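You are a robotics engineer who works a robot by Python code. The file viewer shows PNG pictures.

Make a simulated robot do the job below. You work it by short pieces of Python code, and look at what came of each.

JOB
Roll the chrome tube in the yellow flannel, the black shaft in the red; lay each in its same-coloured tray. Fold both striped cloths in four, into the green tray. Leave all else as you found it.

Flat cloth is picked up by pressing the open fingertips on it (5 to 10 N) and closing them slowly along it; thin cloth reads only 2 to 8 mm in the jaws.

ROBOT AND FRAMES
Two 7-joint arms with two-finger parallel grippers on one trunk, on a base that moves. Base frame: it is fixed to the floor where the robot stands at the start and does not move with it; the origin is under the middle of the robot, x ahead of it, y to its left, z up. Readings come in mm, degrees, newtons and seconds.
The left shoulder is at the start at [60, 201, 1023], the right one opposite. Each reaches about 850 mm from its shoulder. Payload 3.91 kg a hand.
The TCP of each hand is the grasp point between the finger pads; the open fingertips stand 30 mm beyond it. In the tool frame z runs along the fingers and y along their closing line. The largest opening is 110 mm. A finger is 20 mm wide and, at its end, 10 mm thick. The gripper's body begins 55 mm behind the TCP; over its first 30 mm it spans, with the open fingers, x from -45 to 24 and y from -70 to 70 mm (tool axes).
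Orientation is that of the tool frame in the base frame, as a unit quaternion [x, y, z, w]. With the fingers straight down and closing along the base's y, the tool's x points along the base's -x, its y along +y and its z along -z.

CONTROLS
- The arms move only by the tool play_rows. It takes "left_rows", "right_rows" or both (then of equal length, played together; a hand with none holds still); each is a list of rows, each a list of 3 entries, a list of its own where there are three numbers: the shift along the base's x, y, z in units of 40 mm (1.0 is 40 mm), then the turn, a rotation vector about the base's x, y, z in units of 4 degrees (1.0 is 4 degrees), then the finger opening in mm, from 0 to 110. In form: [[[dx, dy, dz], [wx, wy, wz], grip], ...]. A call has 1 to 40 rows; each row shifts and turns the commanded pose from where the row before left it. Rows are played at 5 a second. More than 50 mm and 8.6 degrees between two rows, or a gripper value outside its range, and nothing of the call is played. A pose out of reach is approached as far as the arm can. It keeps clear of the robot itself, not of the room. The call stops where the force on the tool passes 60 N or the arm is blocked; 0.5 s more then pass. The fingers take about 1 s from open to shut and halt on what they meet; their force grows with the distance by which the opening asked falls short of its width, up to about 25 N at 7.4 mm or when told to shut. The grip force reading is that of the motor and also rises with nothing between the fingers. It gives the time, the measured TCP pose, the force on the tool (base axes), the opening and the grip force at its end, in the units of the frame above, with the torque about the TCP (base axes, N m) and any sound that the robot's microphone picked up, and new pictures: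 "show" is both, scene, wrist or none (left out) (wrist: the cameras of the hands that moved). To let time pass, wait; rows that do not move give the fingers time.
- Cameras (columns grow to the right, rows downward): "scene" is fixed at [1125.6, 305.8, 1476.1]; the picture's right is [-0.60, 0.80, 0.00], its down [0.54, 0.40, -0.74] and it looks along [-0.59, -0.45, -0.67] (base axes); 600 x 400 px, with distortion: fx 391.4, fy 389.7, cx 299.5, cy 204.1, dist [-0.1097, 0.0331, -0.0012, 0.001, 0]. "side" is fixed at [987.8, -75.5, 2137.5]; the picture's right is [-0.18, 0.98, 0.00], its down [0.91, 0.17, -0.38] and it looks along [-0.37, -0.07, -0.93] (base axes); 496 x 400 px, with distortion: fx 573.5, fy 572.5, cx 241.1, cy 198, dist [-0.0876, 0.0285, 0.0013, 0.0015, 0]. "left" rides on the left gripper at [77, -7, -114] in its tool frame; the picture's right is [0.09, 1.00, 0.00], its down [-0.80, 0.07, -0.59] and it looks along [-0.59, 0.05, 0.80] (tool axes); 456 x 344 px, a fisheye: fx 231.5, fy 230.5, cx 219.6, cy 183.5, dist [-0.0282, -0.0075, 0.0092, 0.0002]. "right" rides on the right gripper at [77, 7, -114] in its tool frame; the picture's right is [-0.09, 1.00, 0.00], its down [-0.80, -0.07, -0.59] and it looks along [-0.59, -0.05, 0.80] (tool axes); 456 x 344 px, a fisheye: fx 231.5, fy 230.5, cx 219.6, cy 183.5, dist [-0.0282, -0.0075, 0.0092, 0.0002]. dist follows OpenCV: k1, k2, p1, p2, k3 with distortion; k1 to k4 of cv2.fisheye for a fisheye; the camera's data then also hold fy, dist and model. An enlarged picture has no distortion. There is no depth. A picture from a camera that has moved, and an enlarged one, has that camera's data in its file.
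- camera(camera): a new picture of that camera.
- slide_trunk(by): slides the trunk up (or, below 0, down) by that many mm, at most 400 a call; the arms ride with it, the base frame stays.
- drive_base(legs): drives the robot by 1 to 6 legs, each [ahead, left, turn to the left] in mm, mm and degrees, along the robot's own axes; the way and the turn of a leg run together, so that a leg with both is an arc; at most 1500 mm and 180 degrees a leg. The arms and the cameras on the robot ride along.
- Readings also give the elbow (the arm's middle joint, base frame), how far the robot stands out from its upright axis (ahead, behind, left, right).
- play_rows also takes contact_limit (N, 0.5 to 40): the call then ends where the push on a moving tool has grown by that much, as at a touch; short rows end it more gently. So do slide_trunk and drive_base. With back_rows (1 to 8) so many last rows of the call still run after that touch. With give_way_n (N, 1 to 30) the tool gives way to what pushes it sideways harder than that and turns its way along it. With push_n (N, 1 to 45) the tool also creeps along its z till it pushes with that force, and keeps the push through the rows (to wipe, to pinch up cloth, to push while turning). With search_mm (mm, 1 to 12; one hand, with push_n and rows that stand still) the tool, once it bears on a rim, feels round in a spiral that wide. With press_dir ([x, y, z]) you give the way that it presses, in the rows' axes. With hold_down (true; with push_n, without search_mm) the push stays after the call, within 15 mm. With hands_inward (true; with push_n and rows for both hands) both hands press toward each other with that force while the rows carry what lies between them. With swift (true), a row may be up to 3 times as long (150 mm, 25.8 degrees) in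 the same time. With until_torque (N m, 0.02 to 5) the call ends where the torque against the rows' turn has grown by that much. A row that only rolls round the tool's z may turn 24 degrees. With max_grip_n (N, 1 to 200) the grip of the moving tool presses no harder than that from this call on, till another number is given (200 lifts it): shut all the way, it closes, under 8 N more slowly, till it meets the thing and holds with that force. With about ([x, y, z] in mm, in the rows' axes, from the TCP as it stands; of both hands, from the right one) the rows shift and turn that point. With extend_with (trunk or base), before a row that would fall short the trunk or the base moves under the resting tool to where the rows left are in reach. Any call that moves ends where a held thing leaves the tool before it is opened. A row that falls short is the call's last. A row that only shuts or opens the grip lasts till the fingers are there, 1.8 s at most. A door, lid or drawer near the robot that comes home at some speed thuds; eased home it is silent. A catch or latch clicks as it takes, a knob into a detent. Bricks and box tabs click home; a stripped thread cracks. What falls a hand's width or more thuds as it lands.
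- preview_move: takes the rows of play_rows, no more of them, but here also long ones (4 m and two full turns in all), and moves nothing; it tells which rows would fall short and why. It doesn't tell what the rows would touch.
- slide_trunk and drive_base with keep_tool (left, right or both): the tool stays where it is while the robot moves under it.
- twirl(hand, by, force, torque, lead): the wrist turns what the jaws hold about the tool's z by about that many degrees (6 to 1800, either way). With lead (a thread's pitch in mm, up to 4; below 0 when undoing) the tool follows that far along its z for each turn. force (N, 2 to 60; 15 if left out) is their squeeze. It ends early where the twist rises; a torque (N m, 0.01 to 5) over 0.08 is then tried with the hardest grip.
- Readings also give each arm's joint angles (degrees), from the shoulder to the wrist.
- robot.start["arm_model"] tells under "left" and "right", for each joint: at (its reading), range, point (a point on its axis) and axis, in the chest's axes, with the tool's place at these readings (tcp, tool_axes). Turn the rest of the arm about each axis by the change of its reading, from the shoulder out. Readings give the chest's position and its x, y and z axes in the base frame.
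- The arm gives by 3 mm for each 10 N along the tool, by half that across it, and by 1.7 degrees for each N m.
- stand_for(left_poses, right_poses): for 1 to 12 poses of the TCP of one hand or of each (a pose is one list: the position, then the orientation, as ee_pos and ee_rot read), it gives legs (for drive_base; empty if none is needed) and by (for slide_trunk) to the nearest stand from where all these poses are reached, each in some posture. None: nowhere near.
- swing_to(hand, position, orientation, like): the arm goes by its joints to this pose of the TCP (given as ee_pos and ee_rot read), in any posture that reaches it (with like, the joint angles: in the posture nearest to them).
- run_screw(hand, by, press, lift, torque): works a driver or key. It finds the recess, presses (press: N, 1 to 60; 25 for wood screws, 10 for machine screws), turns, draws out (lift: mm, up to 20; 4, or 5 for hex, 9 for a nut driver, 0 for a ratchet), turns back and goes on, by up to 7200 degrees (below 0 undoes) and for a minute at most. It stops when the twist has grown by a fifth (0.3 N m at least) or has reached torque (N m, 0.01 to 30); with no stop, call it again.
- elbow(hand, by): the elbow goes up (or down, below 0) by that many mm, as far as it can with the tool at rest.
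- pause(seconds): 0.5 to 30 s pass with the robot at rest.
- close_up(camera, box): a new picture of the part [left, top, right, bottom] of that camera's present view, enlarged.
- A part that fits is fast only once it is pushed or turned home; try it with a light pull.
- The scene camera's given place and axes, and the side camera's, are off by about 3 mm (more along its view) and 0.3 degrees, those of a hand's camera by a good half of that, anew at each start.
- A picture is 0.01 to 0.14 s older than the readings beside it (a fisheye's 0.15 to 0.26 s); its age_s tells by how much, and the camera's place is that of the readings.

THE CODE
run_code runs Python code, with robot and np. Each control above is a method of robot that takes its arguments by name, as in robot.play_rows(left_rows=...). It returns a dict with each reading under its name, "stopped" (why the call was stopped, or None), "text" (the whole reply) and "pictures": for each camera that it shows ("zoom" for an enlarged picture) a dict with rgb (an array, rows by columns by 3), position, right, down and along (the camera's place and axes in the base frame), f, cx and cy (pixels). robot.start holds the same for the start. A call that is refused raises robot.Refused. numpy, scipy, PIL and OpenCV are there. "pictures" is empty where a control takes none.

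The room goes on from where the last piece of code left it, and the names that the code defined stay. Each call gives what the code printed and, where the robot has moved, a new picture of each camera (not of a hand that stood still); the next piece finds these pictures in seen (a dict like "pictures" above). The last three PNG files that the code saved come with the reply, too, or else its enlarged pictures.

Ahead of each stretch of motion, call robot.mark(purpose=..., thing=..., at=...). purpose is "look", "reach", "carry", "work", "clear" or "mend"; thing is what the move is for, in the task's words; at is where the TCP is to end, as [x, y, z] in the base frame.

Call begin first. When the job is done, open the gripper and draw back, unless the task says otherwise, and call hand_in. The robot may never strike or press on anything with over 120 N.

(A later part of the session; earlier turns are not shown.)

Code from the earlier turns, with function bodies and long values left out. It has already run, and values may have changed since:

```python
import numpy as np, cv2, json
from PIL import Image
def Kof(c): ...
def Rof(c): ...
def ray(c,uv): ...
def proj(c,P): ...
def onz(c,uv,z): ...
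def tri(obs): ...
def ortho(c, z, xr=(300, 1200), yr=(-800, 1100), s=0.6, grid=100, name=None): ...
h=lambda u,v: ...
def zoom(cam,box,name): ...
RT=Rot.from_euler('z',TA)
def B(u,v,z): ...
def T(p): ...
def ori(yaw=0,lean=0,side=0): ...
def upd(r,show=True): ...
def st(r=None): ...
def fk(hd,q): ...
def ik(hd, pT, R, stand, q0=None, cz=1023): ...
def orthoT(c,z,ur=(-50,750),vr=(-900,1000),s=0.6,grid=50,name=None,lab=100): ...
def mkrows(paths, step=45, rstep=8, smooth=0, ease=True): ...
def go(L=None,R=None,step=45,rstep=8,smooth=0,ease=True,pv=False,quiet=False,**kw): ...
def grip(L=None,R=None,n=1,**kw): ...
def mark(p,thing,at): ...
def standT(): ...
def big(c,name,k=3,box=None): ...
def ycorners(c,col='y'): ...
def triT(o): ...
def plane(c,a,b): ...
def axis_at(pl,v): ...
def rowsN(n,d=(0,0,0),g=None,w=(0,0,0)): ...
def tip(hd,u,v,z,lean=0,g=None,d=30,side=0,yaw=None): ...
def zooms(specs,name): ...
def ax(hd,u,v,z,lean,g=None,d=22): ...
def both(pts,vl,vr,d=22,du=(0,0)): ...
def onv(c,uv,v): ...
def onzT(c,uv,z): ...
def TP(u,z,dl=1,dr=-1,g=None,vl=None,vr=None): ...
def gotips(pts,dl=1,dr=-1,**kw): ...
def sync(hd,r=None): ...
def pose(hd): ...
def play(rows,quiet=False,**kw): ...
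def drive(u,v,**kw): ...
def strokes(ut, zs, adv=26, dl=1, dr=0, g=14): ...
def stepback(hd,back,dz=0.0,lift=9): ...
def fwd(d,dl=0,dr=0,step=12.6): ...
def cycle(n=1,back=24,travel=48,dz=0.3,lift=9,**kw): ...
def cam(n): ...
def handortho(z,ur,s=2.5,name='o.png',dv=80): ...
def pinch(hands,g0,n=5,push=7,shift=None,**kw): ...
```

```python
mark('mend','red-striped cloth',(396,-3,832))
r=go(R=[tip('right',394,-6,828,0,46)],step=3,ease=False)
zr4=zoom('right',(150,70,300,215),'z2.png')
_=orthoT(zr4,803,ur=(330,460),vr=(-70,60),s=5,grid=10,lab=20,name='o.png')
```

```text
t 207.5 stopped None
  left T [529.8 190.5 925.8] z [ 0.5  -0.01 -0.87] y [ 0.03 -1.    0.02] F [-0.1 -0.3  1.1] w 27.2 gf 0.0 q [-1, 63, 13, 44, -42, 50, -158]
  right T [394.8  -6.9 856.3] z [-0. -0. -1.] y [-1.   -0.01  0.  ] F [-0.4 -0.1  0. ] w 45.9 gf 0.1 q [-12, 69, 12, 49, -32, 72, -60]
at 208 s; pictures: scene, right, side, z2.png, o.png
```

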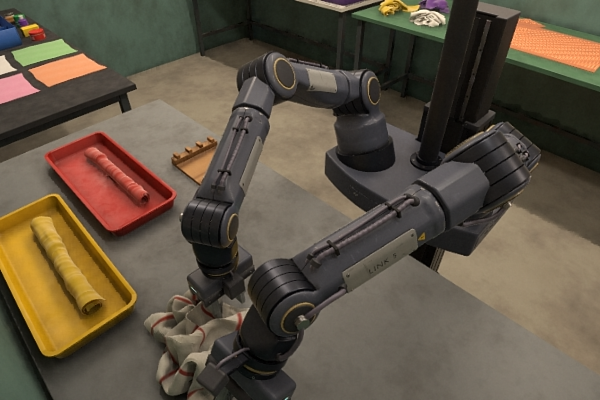

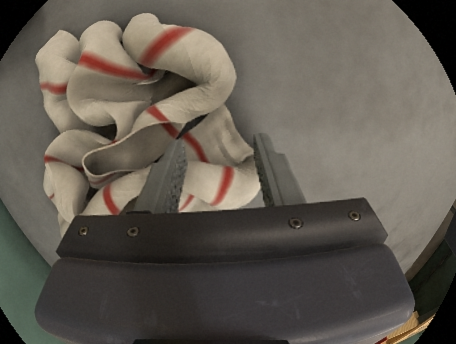

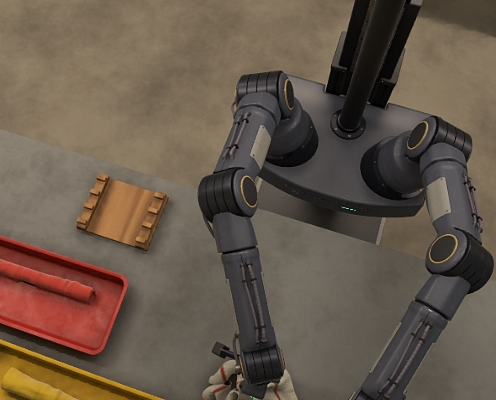

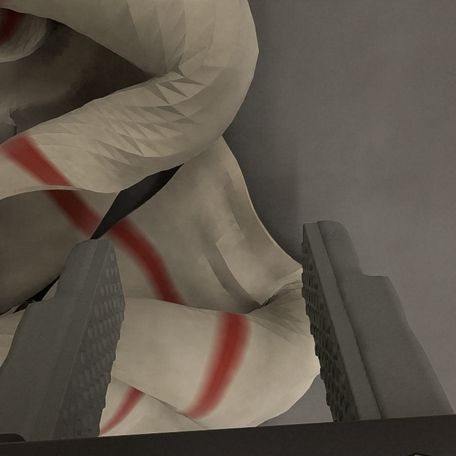

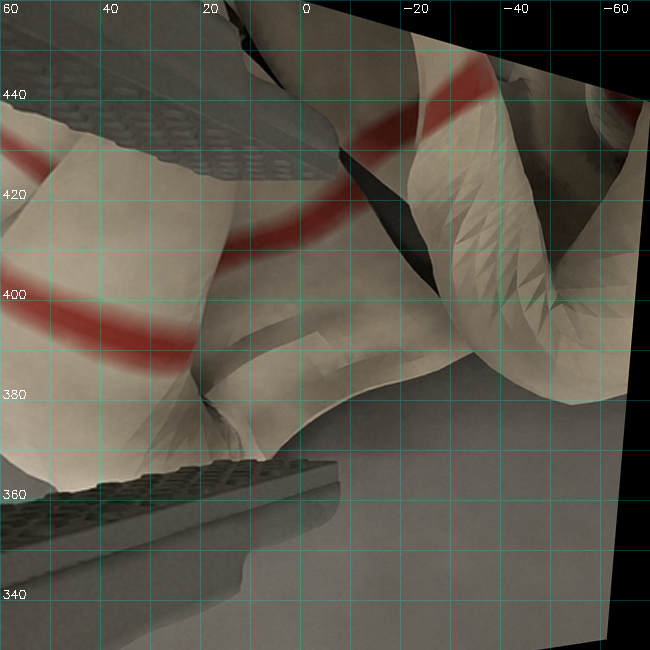

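```python
r=go(R=[tip('right',396,-6,803,0,46)],step=13,quiet=True)
r=pinch(['right'],46,n=8,push=6)
cs=zooms([('right',(170,100,290,210))],'z2.png')
```

```text
t 214.1 stopped None
  left T [529.6 190.6 925.8] z [ 0.5  -0.01 -0.87] y [ 0.03 -1.    0.02] F [-0.1 -0.4  0.7] w 27.2 gf 0.0 q [-1, 63, 13, 44, -42, 50, -158]
  right T [396.9  -6.3 831.6] z [ 0.  0. -1.] y [-1. -0.  0.] F [-0.4  0.4  6.1] w 3.1 gf 25.2 q [-12, 71, 12, 49, -33, 70, -60]
at 214 s; pictures: scene, right, side, z2.png
```

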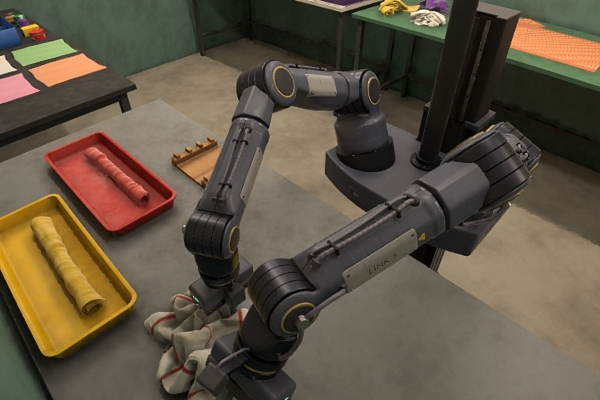

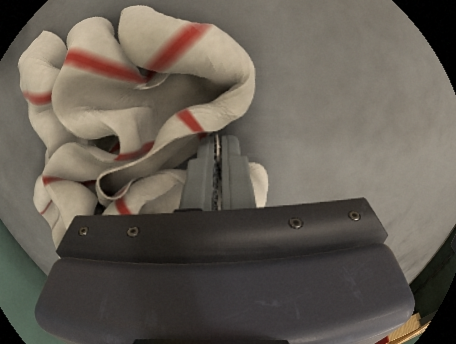

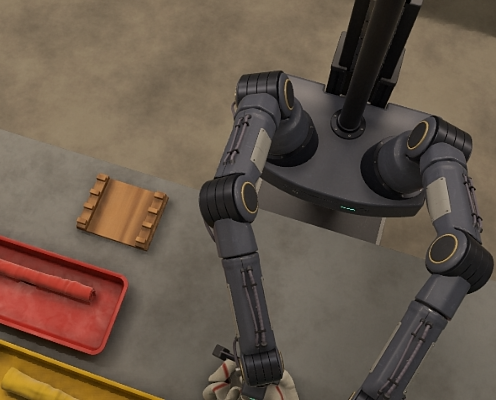

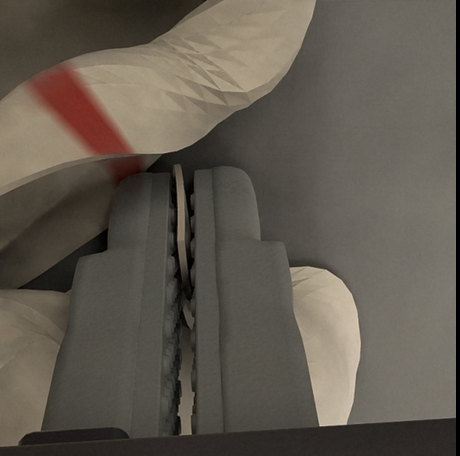

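```python
mark('reach','red-striped cloth',(547,98,830))
r=go(R=[tip('right',385,-8,825,0),tip('right',345,-50,865,0,yaw=75)],L=[tip('left',548,170,890,-31,36,yaw=-180),tip('left',552,105,852,-32,42,yaw=-180)],step=25)
cs=zooms([('right',(120,60,320,210)),('left',(140,60,320,210))],'z2.png')
_=orthoT(cs[1],803,ur=(500,630),vr=(40,170),s=5,grid=10,lab=20,name='o.png')
```

```text
t 215.8 stopped None
  left T [536.  104.8 877.8] z [ 0.52 -0.   -0.85] y [ 0. -1.  0.] F [ 0.  -0.8  1. ] w 41.1 gf 0.0 q [-9, 72, 10, 40, -46, 46, -150]
  right T [343.8 -51.1 894.6] z [-0.01  0.   -1.  ] y [-0.97  0.26  0.01] F [-0.2 -0.2  0.1] w 3.1 gf 25.5 q [-11, 54, 9, 69, -29, 66, -44]
at 216 s; pictures: scene, right, left, side, z2.png, o.png
```

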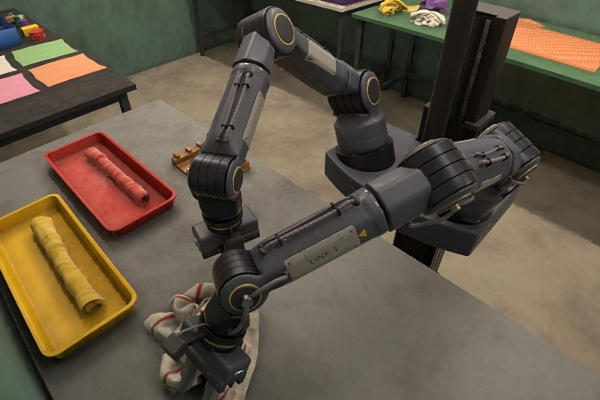

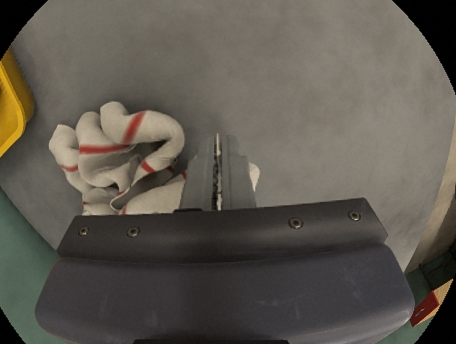

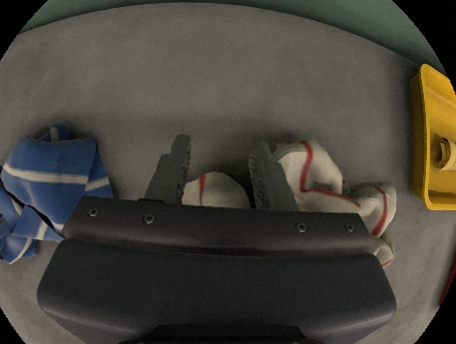

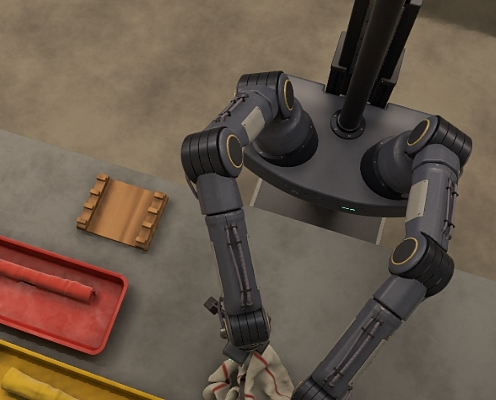

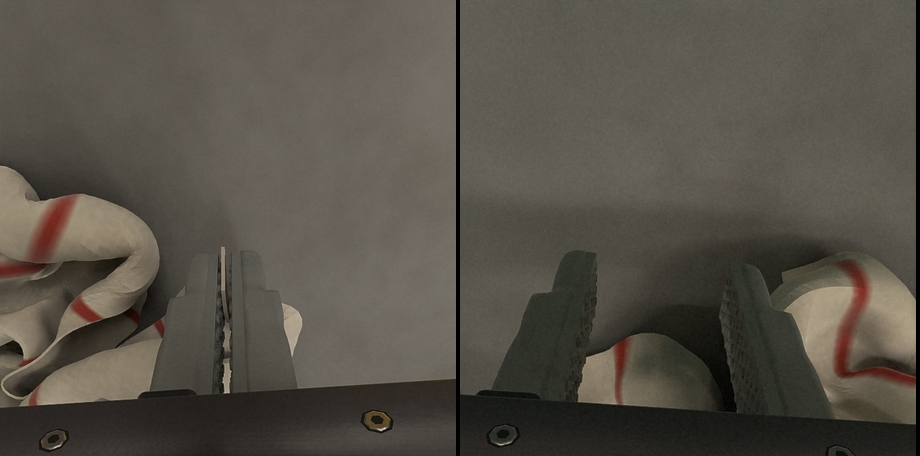

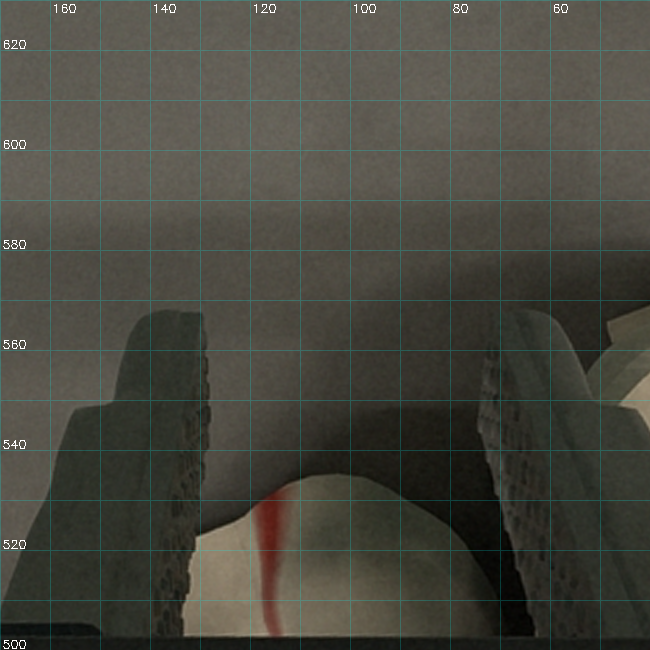

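```python
zs=zoom('scene',(140,280,280,400),'z1.png'); Image.fromarray(zs['rgb']).resize((1200,zs['rgb'].shape[0]*2),Image.LANCZOS).save('z1.png')
zd=zoom('side',(195,325,315,400),'z2.png')
```

```text
at 216 s; pictures: z1.png, z2.png
```

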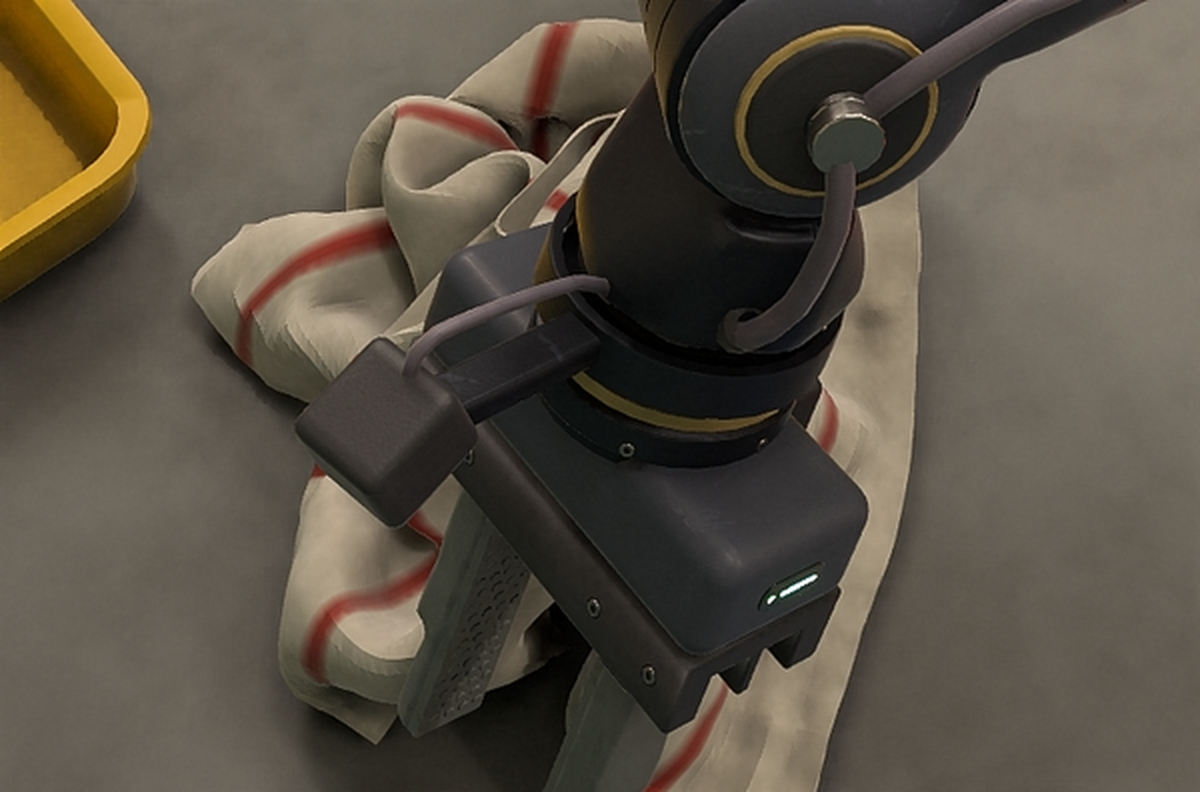

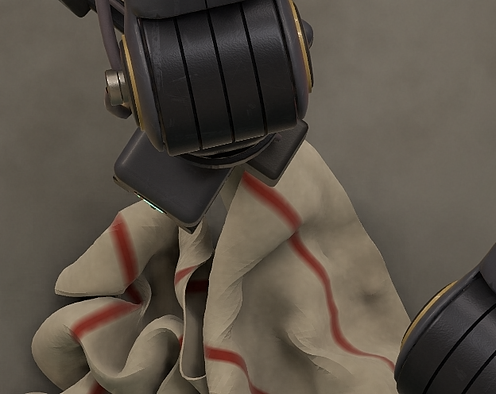

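```python
for p in [(459,95),(457,200),(440,300),(410,395)]: print(onzT(zs,p,803))
r=go(L=[tip('left',490,140,868,-20,42,yaw=-180)],step=30)
cs=zooms([('left',(120,40,320,210))],'z2.png')
_=orthoT(cs[0],803,ur=(440,590),vr=(70,220),s=5,grid=10,lab=20,name='o.png')
```

```text
[349.3  30.4 803. ]
[397.4  84.1 803. ]
[443.4 122.7 803. ]
[487.3 150.  803. ]
t 217.1 stopped None
  left T [479.  139.7 896.2] z [ 0.34 -0.   -0.94] y [-0. -1.  0.] F [-0.4 -0.3  0.7] w 41.1 gf 0.2 q [-5, 63, 12, 50, -41, 56, -154]
  right T [344.1 -51.  894.5] z [-0.01  0.   -1.  ] y [-0.97  0.26  0.01] F [-0.3  0.4 -0.1] w 3.1 gf 24.7 q [-11, 54, 9, 69, -29, 66, -44]
at 217 s; pictures: scene, left, side, z2.png, o.png
```

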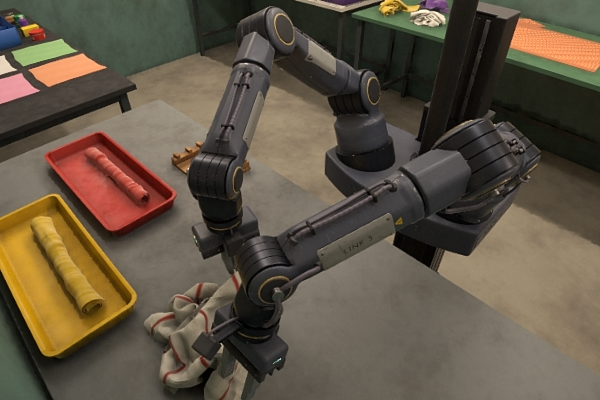

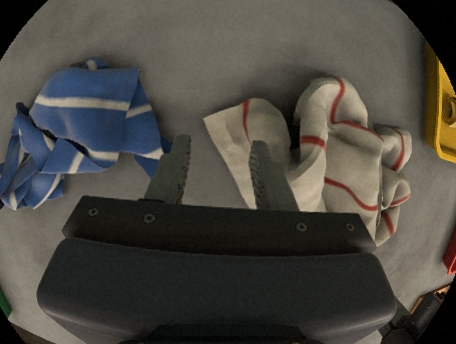

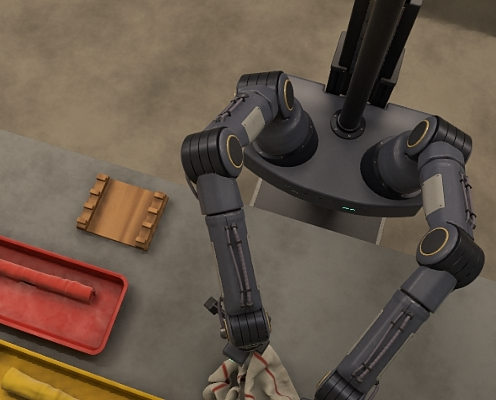

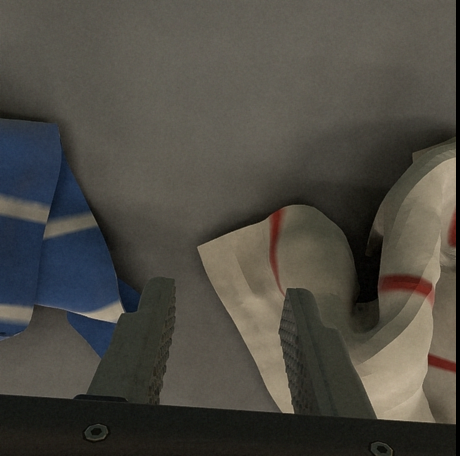

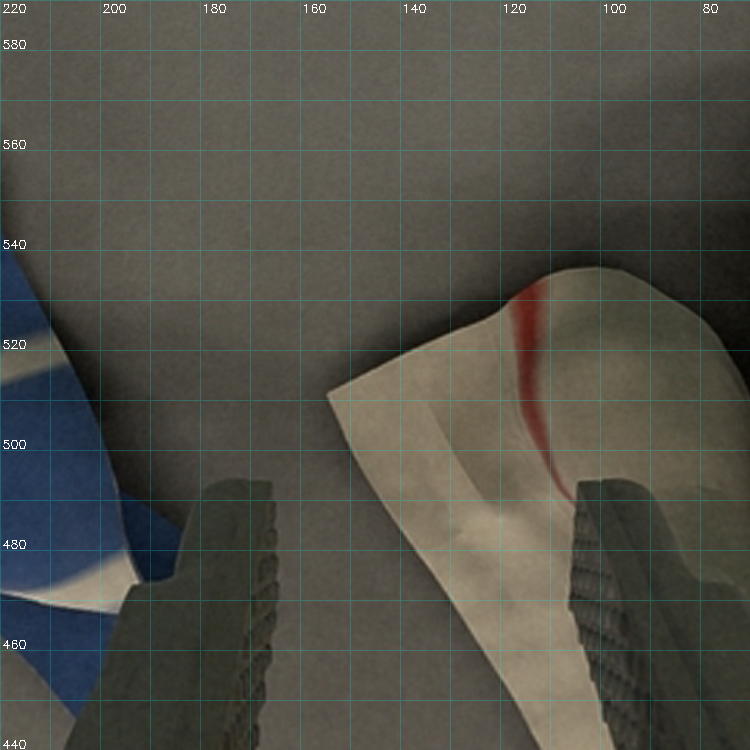

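```python
mark('reach','red-striped cloth',(502,126,833))
r=go(L=[tip('left',508,126,825,-18,40,yaw=-180),tip('left',511,126,806,-18,40,yaw=-180)],step=[25,12],quiet=True)
r=pinch(['left'],40,n=7,push=6,press_dir=[0,0,-1])
cs=zooms([('left',(160,90,290,210))],'z2.png')
```

```text
t 223.7 stopped None
  left T [501.8 125.4 834.4] z [ 0.31 -0.   -0.95] y [-0. -1.  0.] F [-0.4 -2.1  6.5] w 2.0 gf 25.2 q [-5, 75, 13, 38, -40, 57, -157]
  right T [343.8 -51.1 894.7] z [-0.01  0.   -1.  ] y [-0.97  0.26  0.01] F [-0.1  0.1  0.1] w 3.1 gf 24.8 q [-11, 54, 9, 69, -29, 66, -44]
at 224 s; pictures: scene, left, side, z2.png
```

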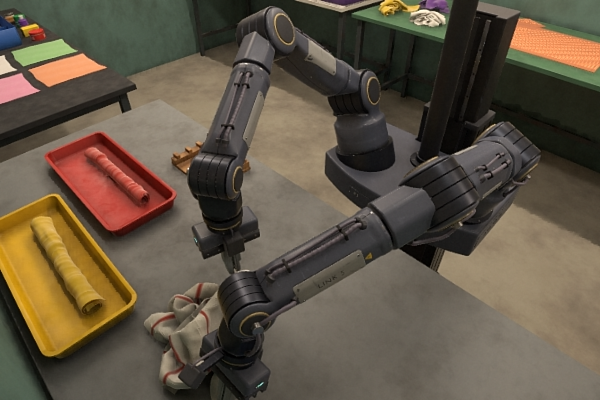

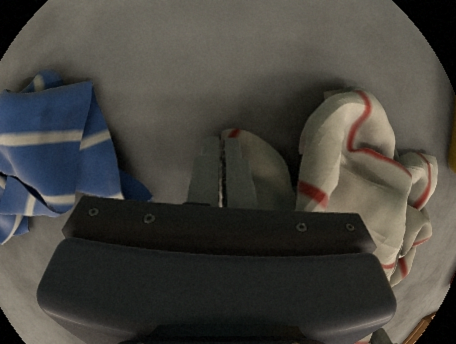

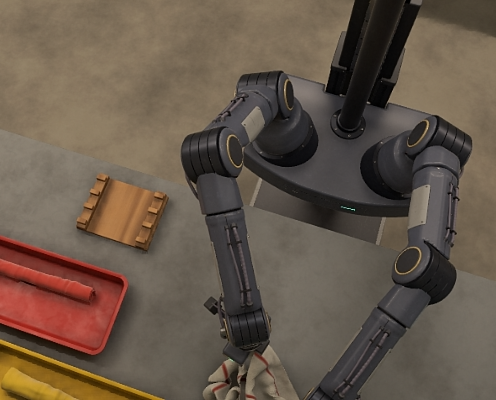

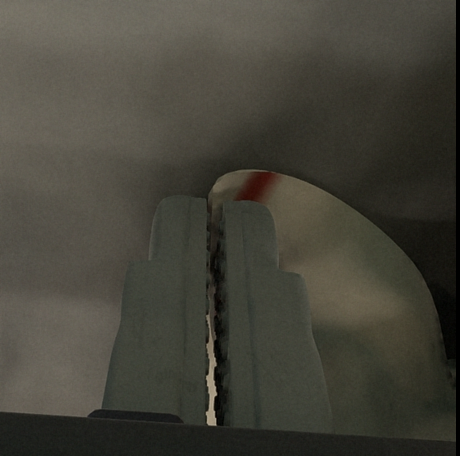

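```python
Lw=[tip('left',495,126,850,-18,yaw=-172),tip('left',420,135,1000,-25,yaw=-135),tip('left',345,140,1160,-40,yaw=-105),tip('left',330,140,1270,-52,yaw=-95)]
Rw=[tip('right',345,-52,900,-3,yaw=77),tip('right',340,-75,1020,-20,yaw=85),tip('right',333,-92,1165,-40,yaw=90),tip('right',330,-95,1270,-52,yaw=90)]
r=go(L=Lw,R=Rw,pv=True)
mark('work','red-striped cloth',(306,-95,1288))
r=go(L=Lw,R=Rw,step=40,smooth=1)
```

```text
14 rows: every row is in reach
t 227.2 stopped None
  left T [ 305.7  140.6 1288.8] z [ 0.79 -0.01 -0.62] y [ 0.61 -0.09  0.78] F [ 0.4 -1.2  1.6] w 2.0 gf 25.1 q [-33, 12, 1, 76, -46, 59, -58]
  right T [ 306.2  -94.9 1288.6] z [ 0.79 -0.   -0.62] y [-0.62 -0.   -0.79] F [ 0.2 -0.5 -0.5] w 3.1 gf 24.9 q [-23, 12, 13, 76, -50, 61, -52]
at 227 s; pictures: scene, right, left, side
```

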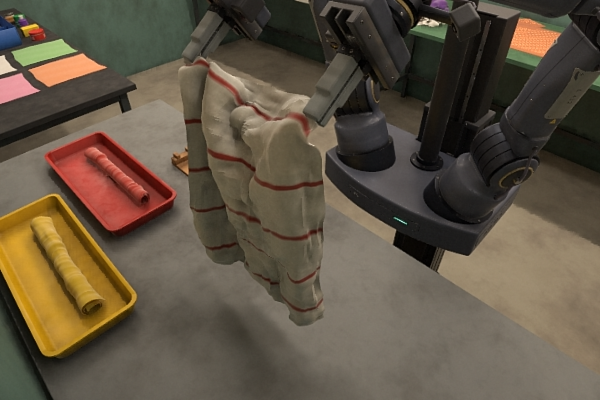

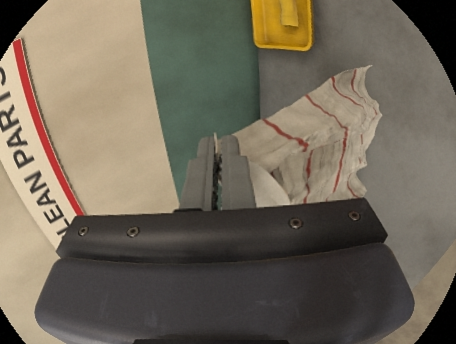

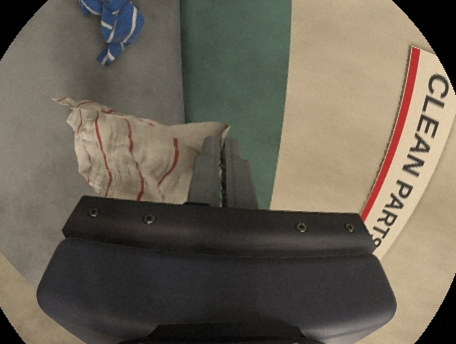

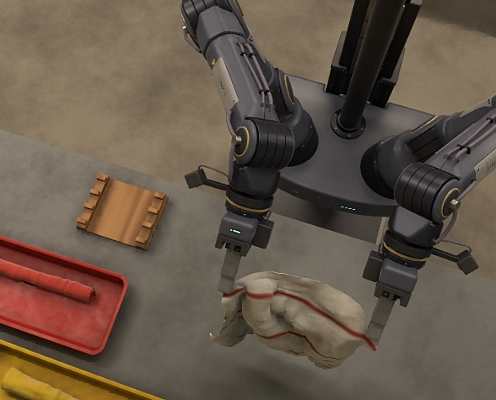

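```python
r=go(L=[tip('left',330,158,1270,-52,yaw=-92)],R=[tip('right',330,-113,1270,-52,yaw=90)],step=6)
zs=zoom('scene',(130,30,380,340),'z1.png'); Image.fromarray(zs['rgb']).resize((zs['rgb'].shape[1]*2,zs['rgb'].shape[0]*2),Image.LANCZOS).save('z1.png')
zd=zoom('side',(190,250,400,390),'z2.png')
def onu(c,uv,u):
    d=RT.inv().apply(ray(c,uv)); p=T(c['position']); return (p+d*(u-p[0])/d[0]).round(1)
```

```text
t 231.8 stopped None
  left T [ 305.5  158.5 1288.3] z [ 0.79 -0.01 -0.62] y [ 0.62 -0.03  0.79] F [ 0.2 -1.2  1.4] w 2.0 gf 24.8 q [-32, 10, 0, 78, -45, 58, -57]
  right T [ 305.8 -113.1 1288.1] z [ 0.79 -0.   -0.62] y [-0.62  0.   -0.79] F [ 0.4 -0.1 -0.6] w 3.1 gf 24.7 q [-21, 10, 13, 78, -48, 59, -54]
at 233 s; pictures: scene, right, left, side, z1.png, z2.png
```

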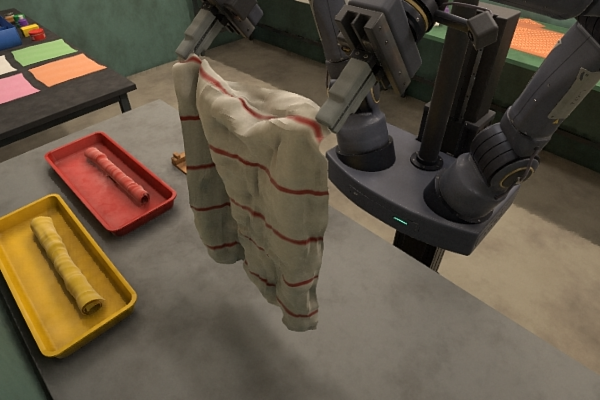

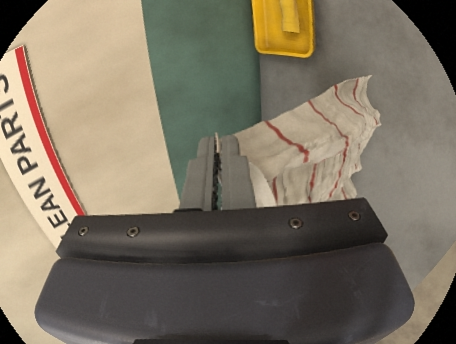

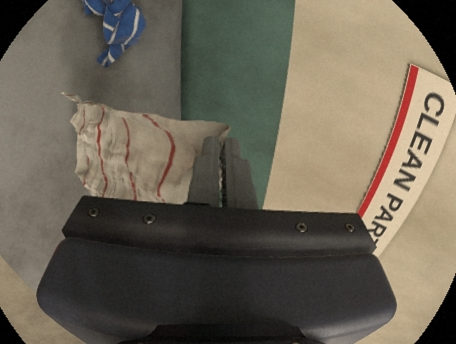

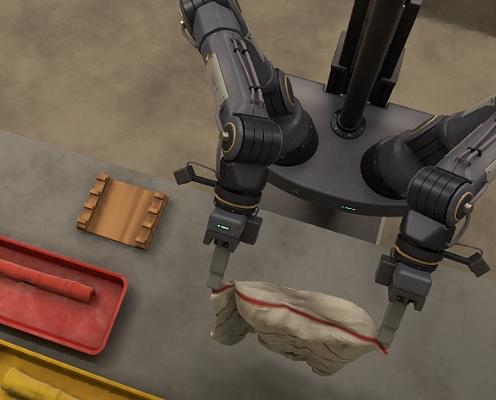

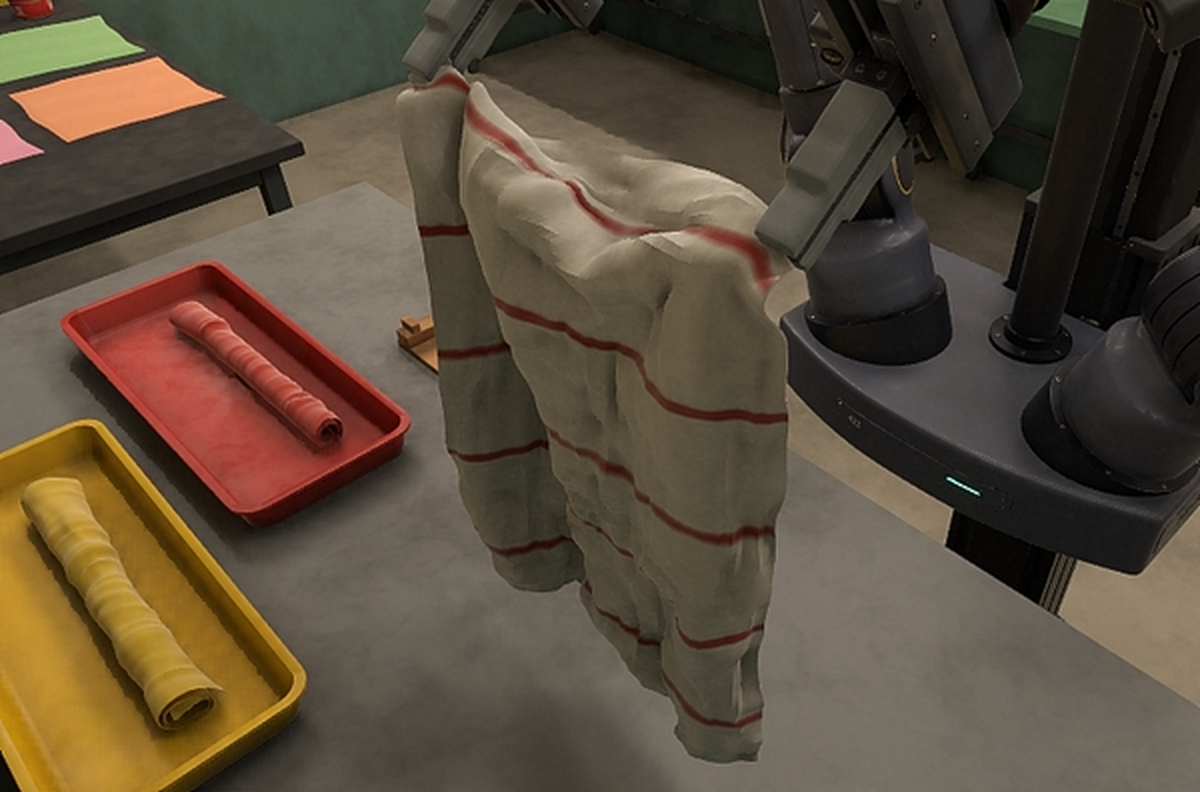

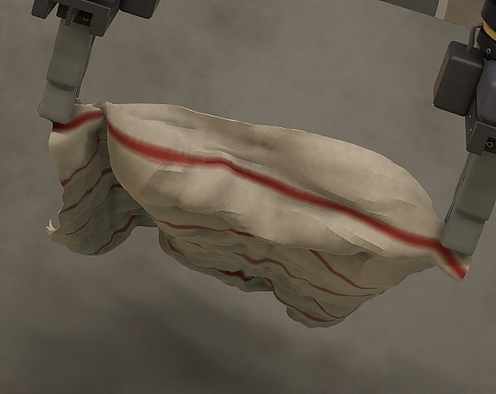

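```python
r=go(L=[tip('left',330,180,1270,-52,yaw=-90)],R=[tip('right',330,-135,1270,-52,yaw=90)],step=3.7,ease=False,contact_limit=2.0)
zs=zoom('scene',(130,30,380,340),'z1.png'); Image.fromarray(zs['rgb']).resize((zs['rgb'].shape[1]*2,zs['rgb'].shape[0]*2),Image.LANCZOS).save('z1.png')
zd=zoom('side',(190,250,410,390),'z2.png')
```

```text
t 235.2 stopped stopped in row 6 (right hand): the force on the tool changed by as much as was asked; the commanded pose now lies on the row's line, as far along as the tool got
  left T [ 306.1  178.  1288.6] z [ 0.78 -0.   -0.62] y [ 0.62 -0.01  0.78] F [ 0.1 -2.   1.7] w 2.0 gf 24.5 q [-30, 9, 0, 78, -43, 57, -58]
  right T [ 305.7 -133.2 1288.5] z [ 0.79 -0.   -0.62] y [-0.62 -0.   -0.79] F [ 0.2  1.  -0.6] w 3.1 gf 24.7 q [-19, 9, 12, 78, -45, 58, -58]
at 236 s; pictures: scene, right, left, side, z1.png, z2.png
```

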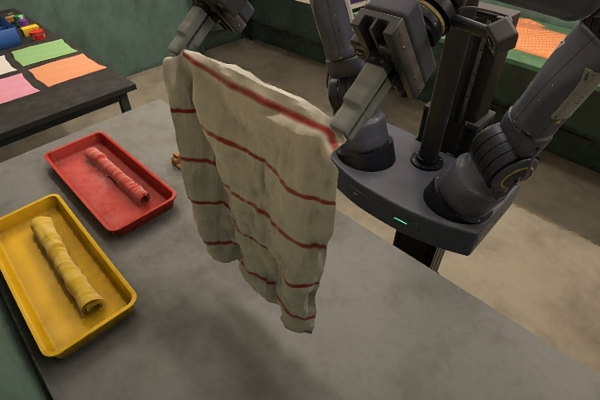

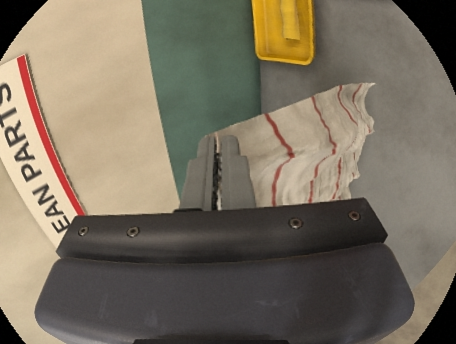

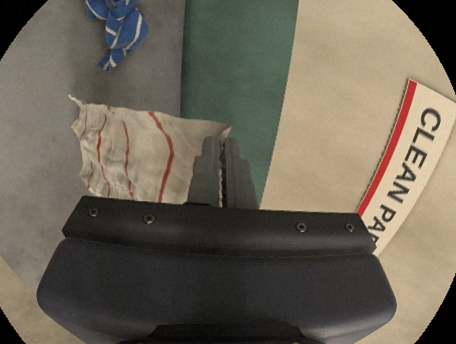

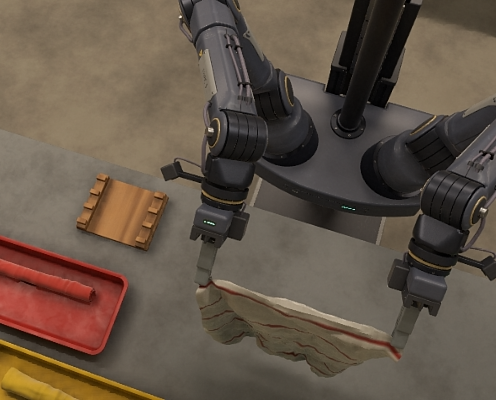

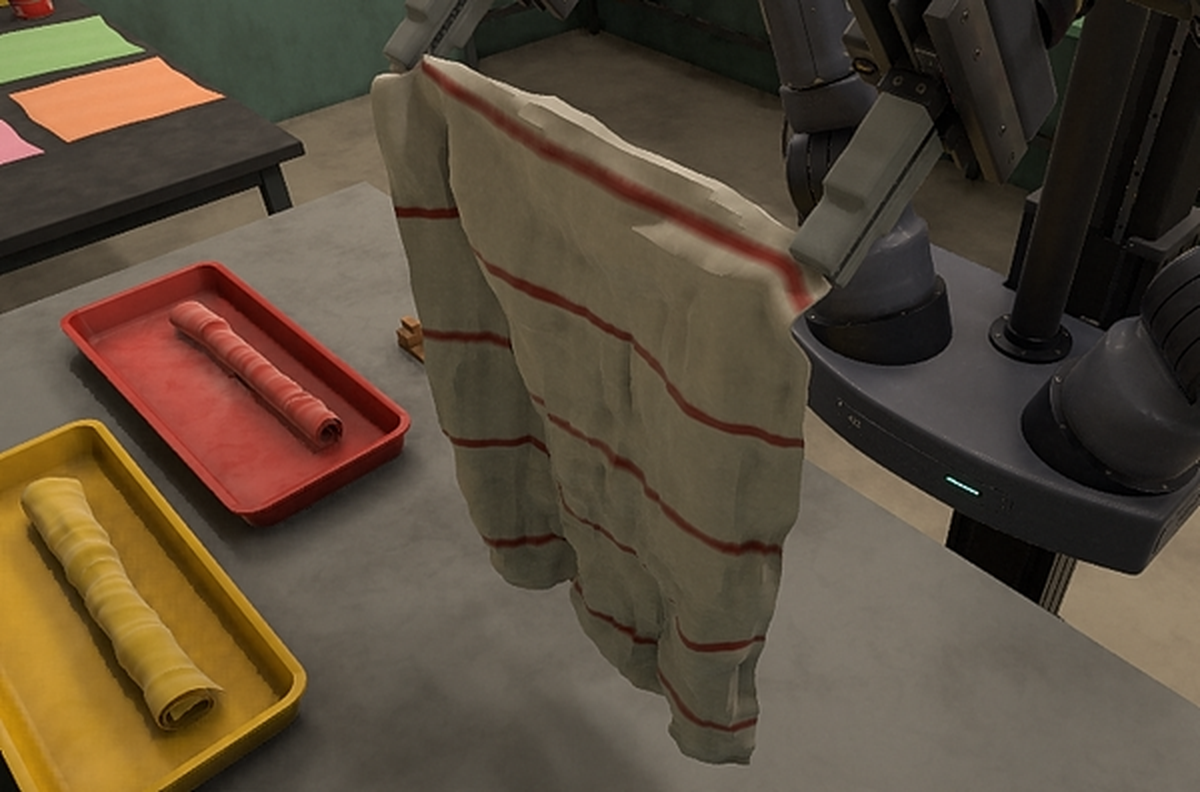

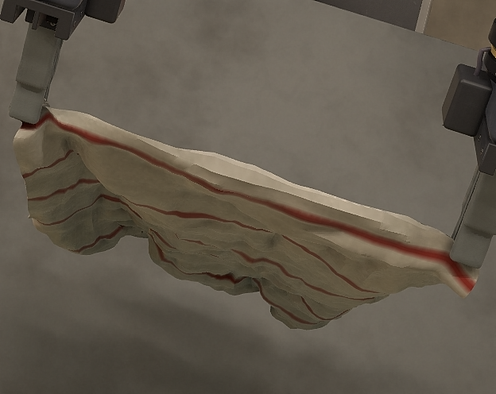

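```python
for p in [(805,305),(803,442),(780,548),(765,637),(757,722),(750,763),(398,212),(425,335),(450,442),(485,540),(520,588)]: print(p,onu(zs,(p[0]/2,p[1]/2),335))
cl=zoom('left',(50,75,150,205),'z1.png'); cr=zoom('right',(290,65,395,205),'z2.png')
Lc,Rc=cam('left'),cam('right')
print(triT([(zs,(375,381.5)),(Lc,(69,96))]))
print(triT([(zs,(378.5,361)),(Lc,(82,102))]))
print(triT([(zs,(390,274)),(Lc,(124,122))]))
print(triT([(zs,(401.5,221)),(Lc,(150,112))]))
print(triT([(zs,(199,106)),(Rc,(266,114))]),triT([(zs,(212.5,167.5)),(Rc,(314,96))]),triT([(zs,(225,221)),(Rc,(340,86))]),triT([(zs,(242.5,270)),(Rc,(360,84))]))
```

```text
(805, 305) [ 335.   182.5 1253.8]
(803, 442) [ 335.   187.3 1180.8]
(780, 548) [ 335.   178.  1100.4]
(765, 637) [ 335.   171.3 1017.4]
(757, 722) [335.  168.6 923.8]
(750, 763) [335.  164.3 866.9]
(398, 212) [ 335.  -166.1 1163.9]
(425, 335) [ 335.  -171.2 1061.3]
(450, 442) [ 335.  -174.   953.1]
(485, 540) [ 335.  -153.5  850.4]
(520, 588) [ 335.  -109.   822.7]
(array([339.6, 160.5, 875.9]), array([6.8, 6.8]))
(array([344.2, 162.3, 942.3]), array([13.1, 13.1]))
(array([ 339.3,  167.2, 1110.8]), array([14.6, 14.6]))
(array([ 334.6,  184.9, 1180.9]), array([2.1, 2.1]))
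(array([ 355.4, -130.3, 1186.4]), array([3.4, 3.4])) (array([ 355.9, -133.3, 1091.5]), array([3., 3.])) (array([ 359.3, -134. ,  994.3]), array([5.3, 5.3])) (array([ 356.8, -126.6,  888.1]), array([8.1, 8.1]))
at 237 s; pictures: z1.png, z2.png
```

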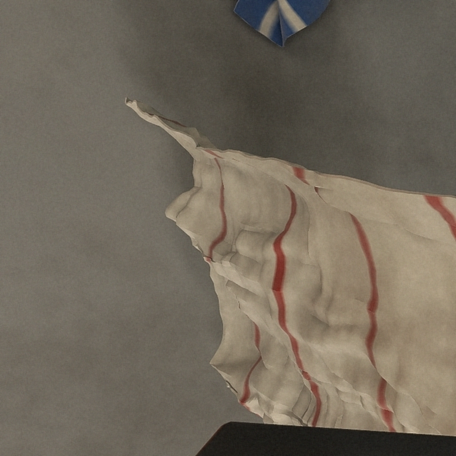

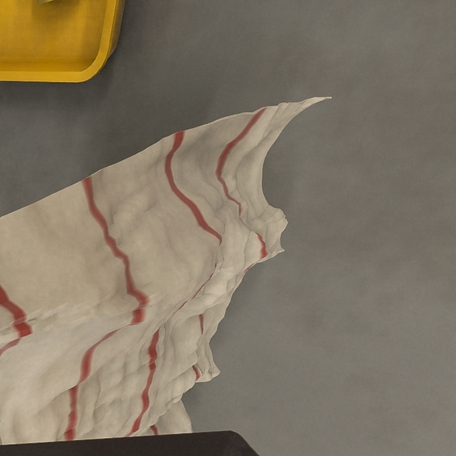

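```python
HV=[177,-132]
def hold(pts,hv=None,yl=-90,yr=90,**kw):
    hv=hv or HV
    return go(L=[tip('left',p[0],hv[0]+(p[3] if len(p)>3 else 0),p[1],p[2],p[4] if len(p)>4 else None,yaw=yl) for p in pts],R=[tip('right',p[0],hv[1]+(p[3] if len(p)>3 else 0),p[1],p[2],p[4] if len(p)>4 else None,yaw=yr) for p in pts],**kw)
mark('work','red-striped cloth',(120,-132,1030))
r=hold([(400,1262,-52),(425,1235,-50),(385,1190,-45),(255,1090,-28),(125,1005,-10)],step=25,smooth=1)
zs=zoom('scene',(150,170,420,400),'z1.png'); Image.fromarray(zs['rgb']).resize((zs['rgb'].shape[1]*2,zs['rgb'].shape[0]*2),Image.LANCZOS).save('z1.png')
_=orthoT(cam('side'),803,ur=(50,450),vr=(-220,260),s=2,grid=20,lab=40,name='o.png')
```

```text
t 242.0 stopped None
  left T [ 119.   176.4 1035.1] z [ 0.17  0.   -0.99] y [0.99 0.01 0.17] F [ 0.1 -1.   0.4] w 2.0 gf 24.5 q [-25, 2, 1, 118, -26, 62, -54]
  right T [ 119.7 -132.3 1034.5] z [ 0.18 -0.   -0.98] y [-0.98  0.   -0.18] F [0.1 0.9 0. ] w 3.1 gf 25.0 q [-13, 1, 11, 118, -26, 62, -55]
at 242 s; pictures: scene, right, left, side, z1.png, o.png
```

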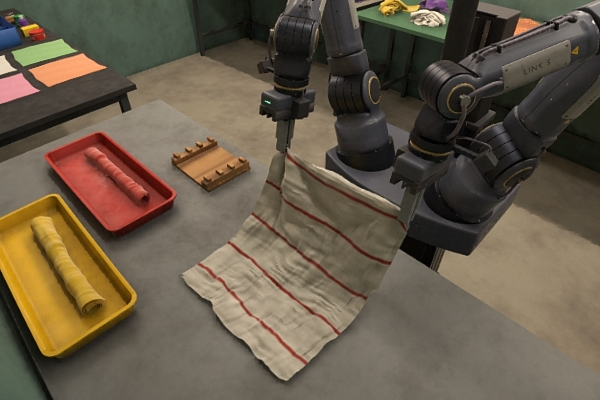

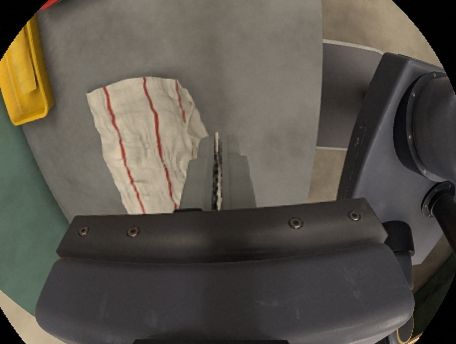

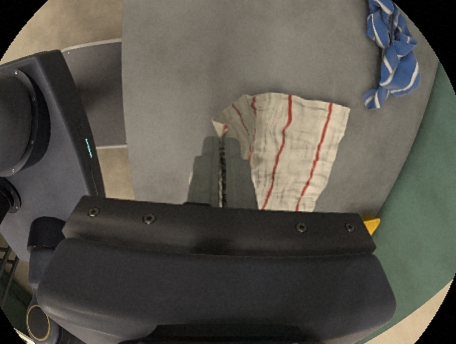

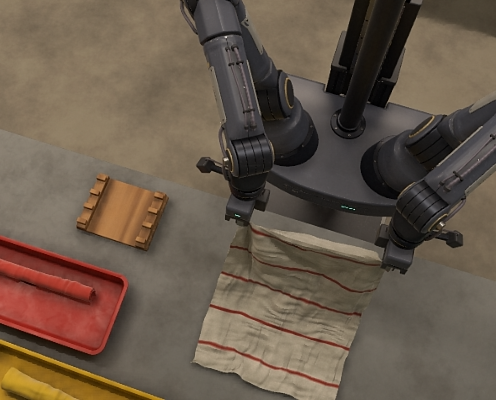

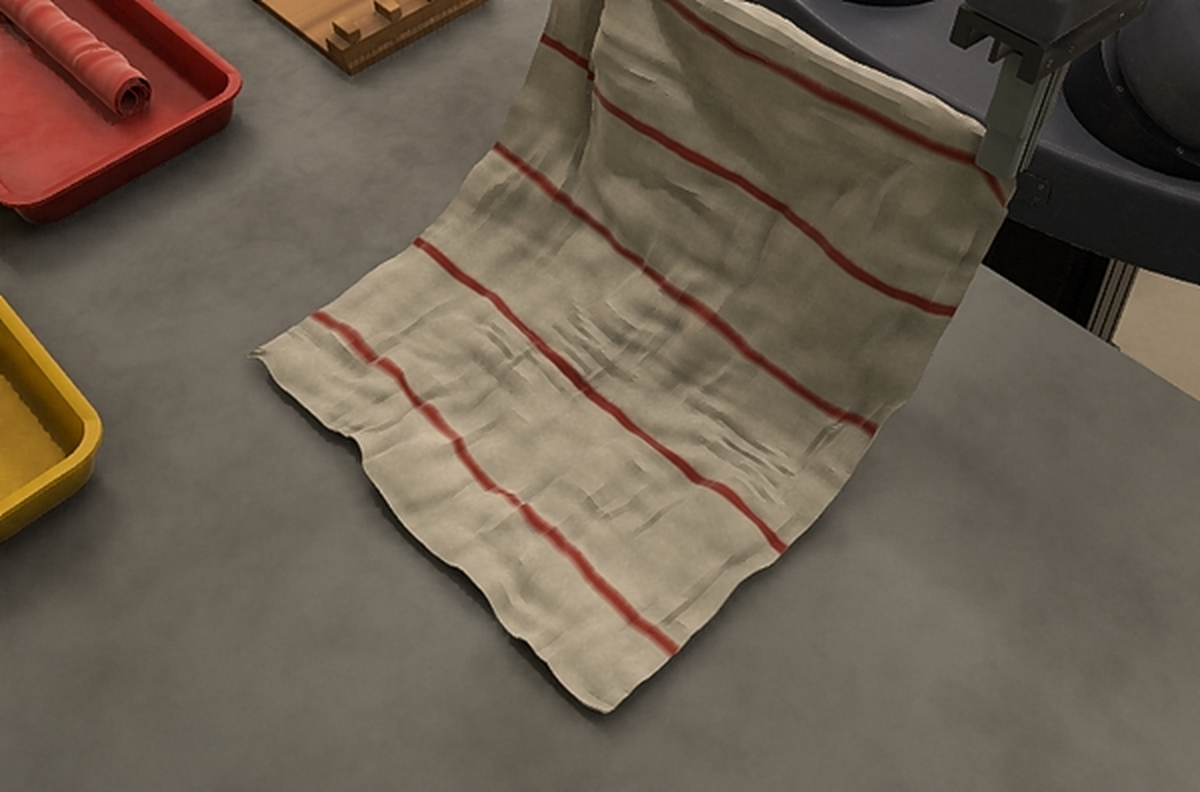

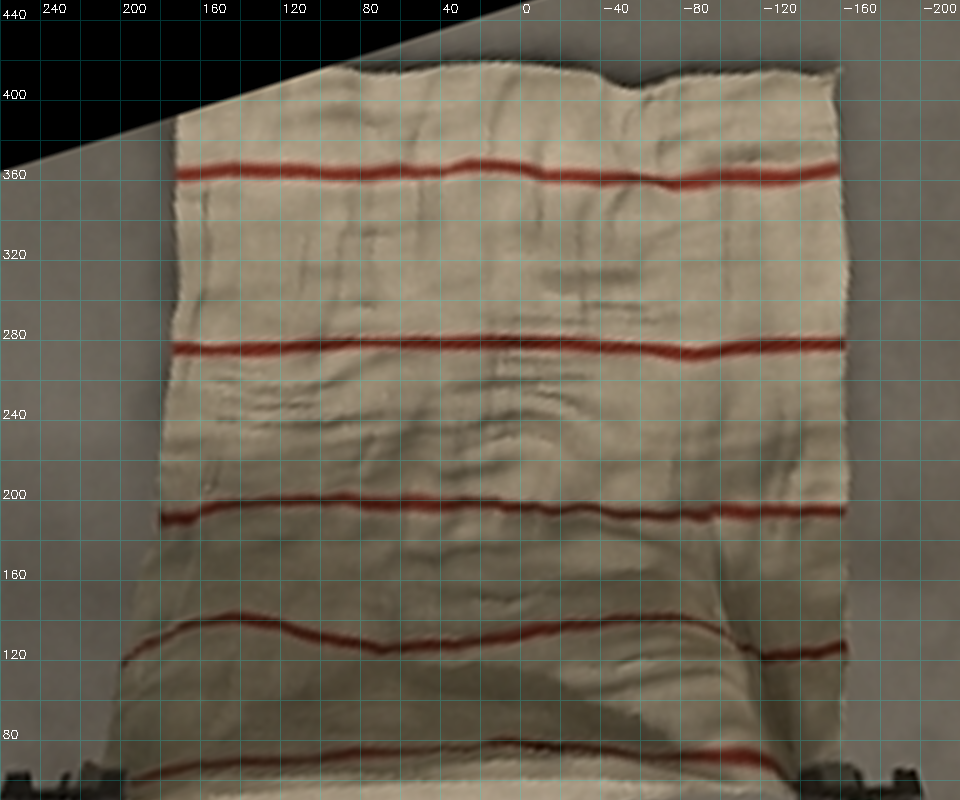

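```python
mark('work','red-striped cloth',(380,-143,842))
r=hold([(150,975,-6,-3),(215,972,0,-6),(290,942,8,-9),(345,882,15,-11),(368,826,20,-11)],step=25,smooth=1)
cs=zooms([('left',(140,50,300,200)),('right',(140,40,300,190))],'z1.png')
zs=zoom('scene',(150,190,380,400),'z2.png')
VL,VR=166,-143
handortho(806,(280,460),s=3)
```

```text
t 245.6 stopped None
  left T [377.7 166.1 853.9] z [-0.34 -0.   -0.94] y [ 0.94 -0.   -0.34] F [-0.5  0.   0.2] w 2.0 gf 24.5 q [-6, 73, -2, 35, -15, 94, -79]
  right T [ 378.8 -142.7  853.6] z [-0.34 -0.   -0.94] y [-0.94 -0.    0.34] F [-0.3  1.4  0.4] w 3.1 gf 24.9 q [-2, 72, 5, 35, -22, 95, -79]
at 246 s; pictures: scene, right, left, side, z1.png, z2.png, o.png
```

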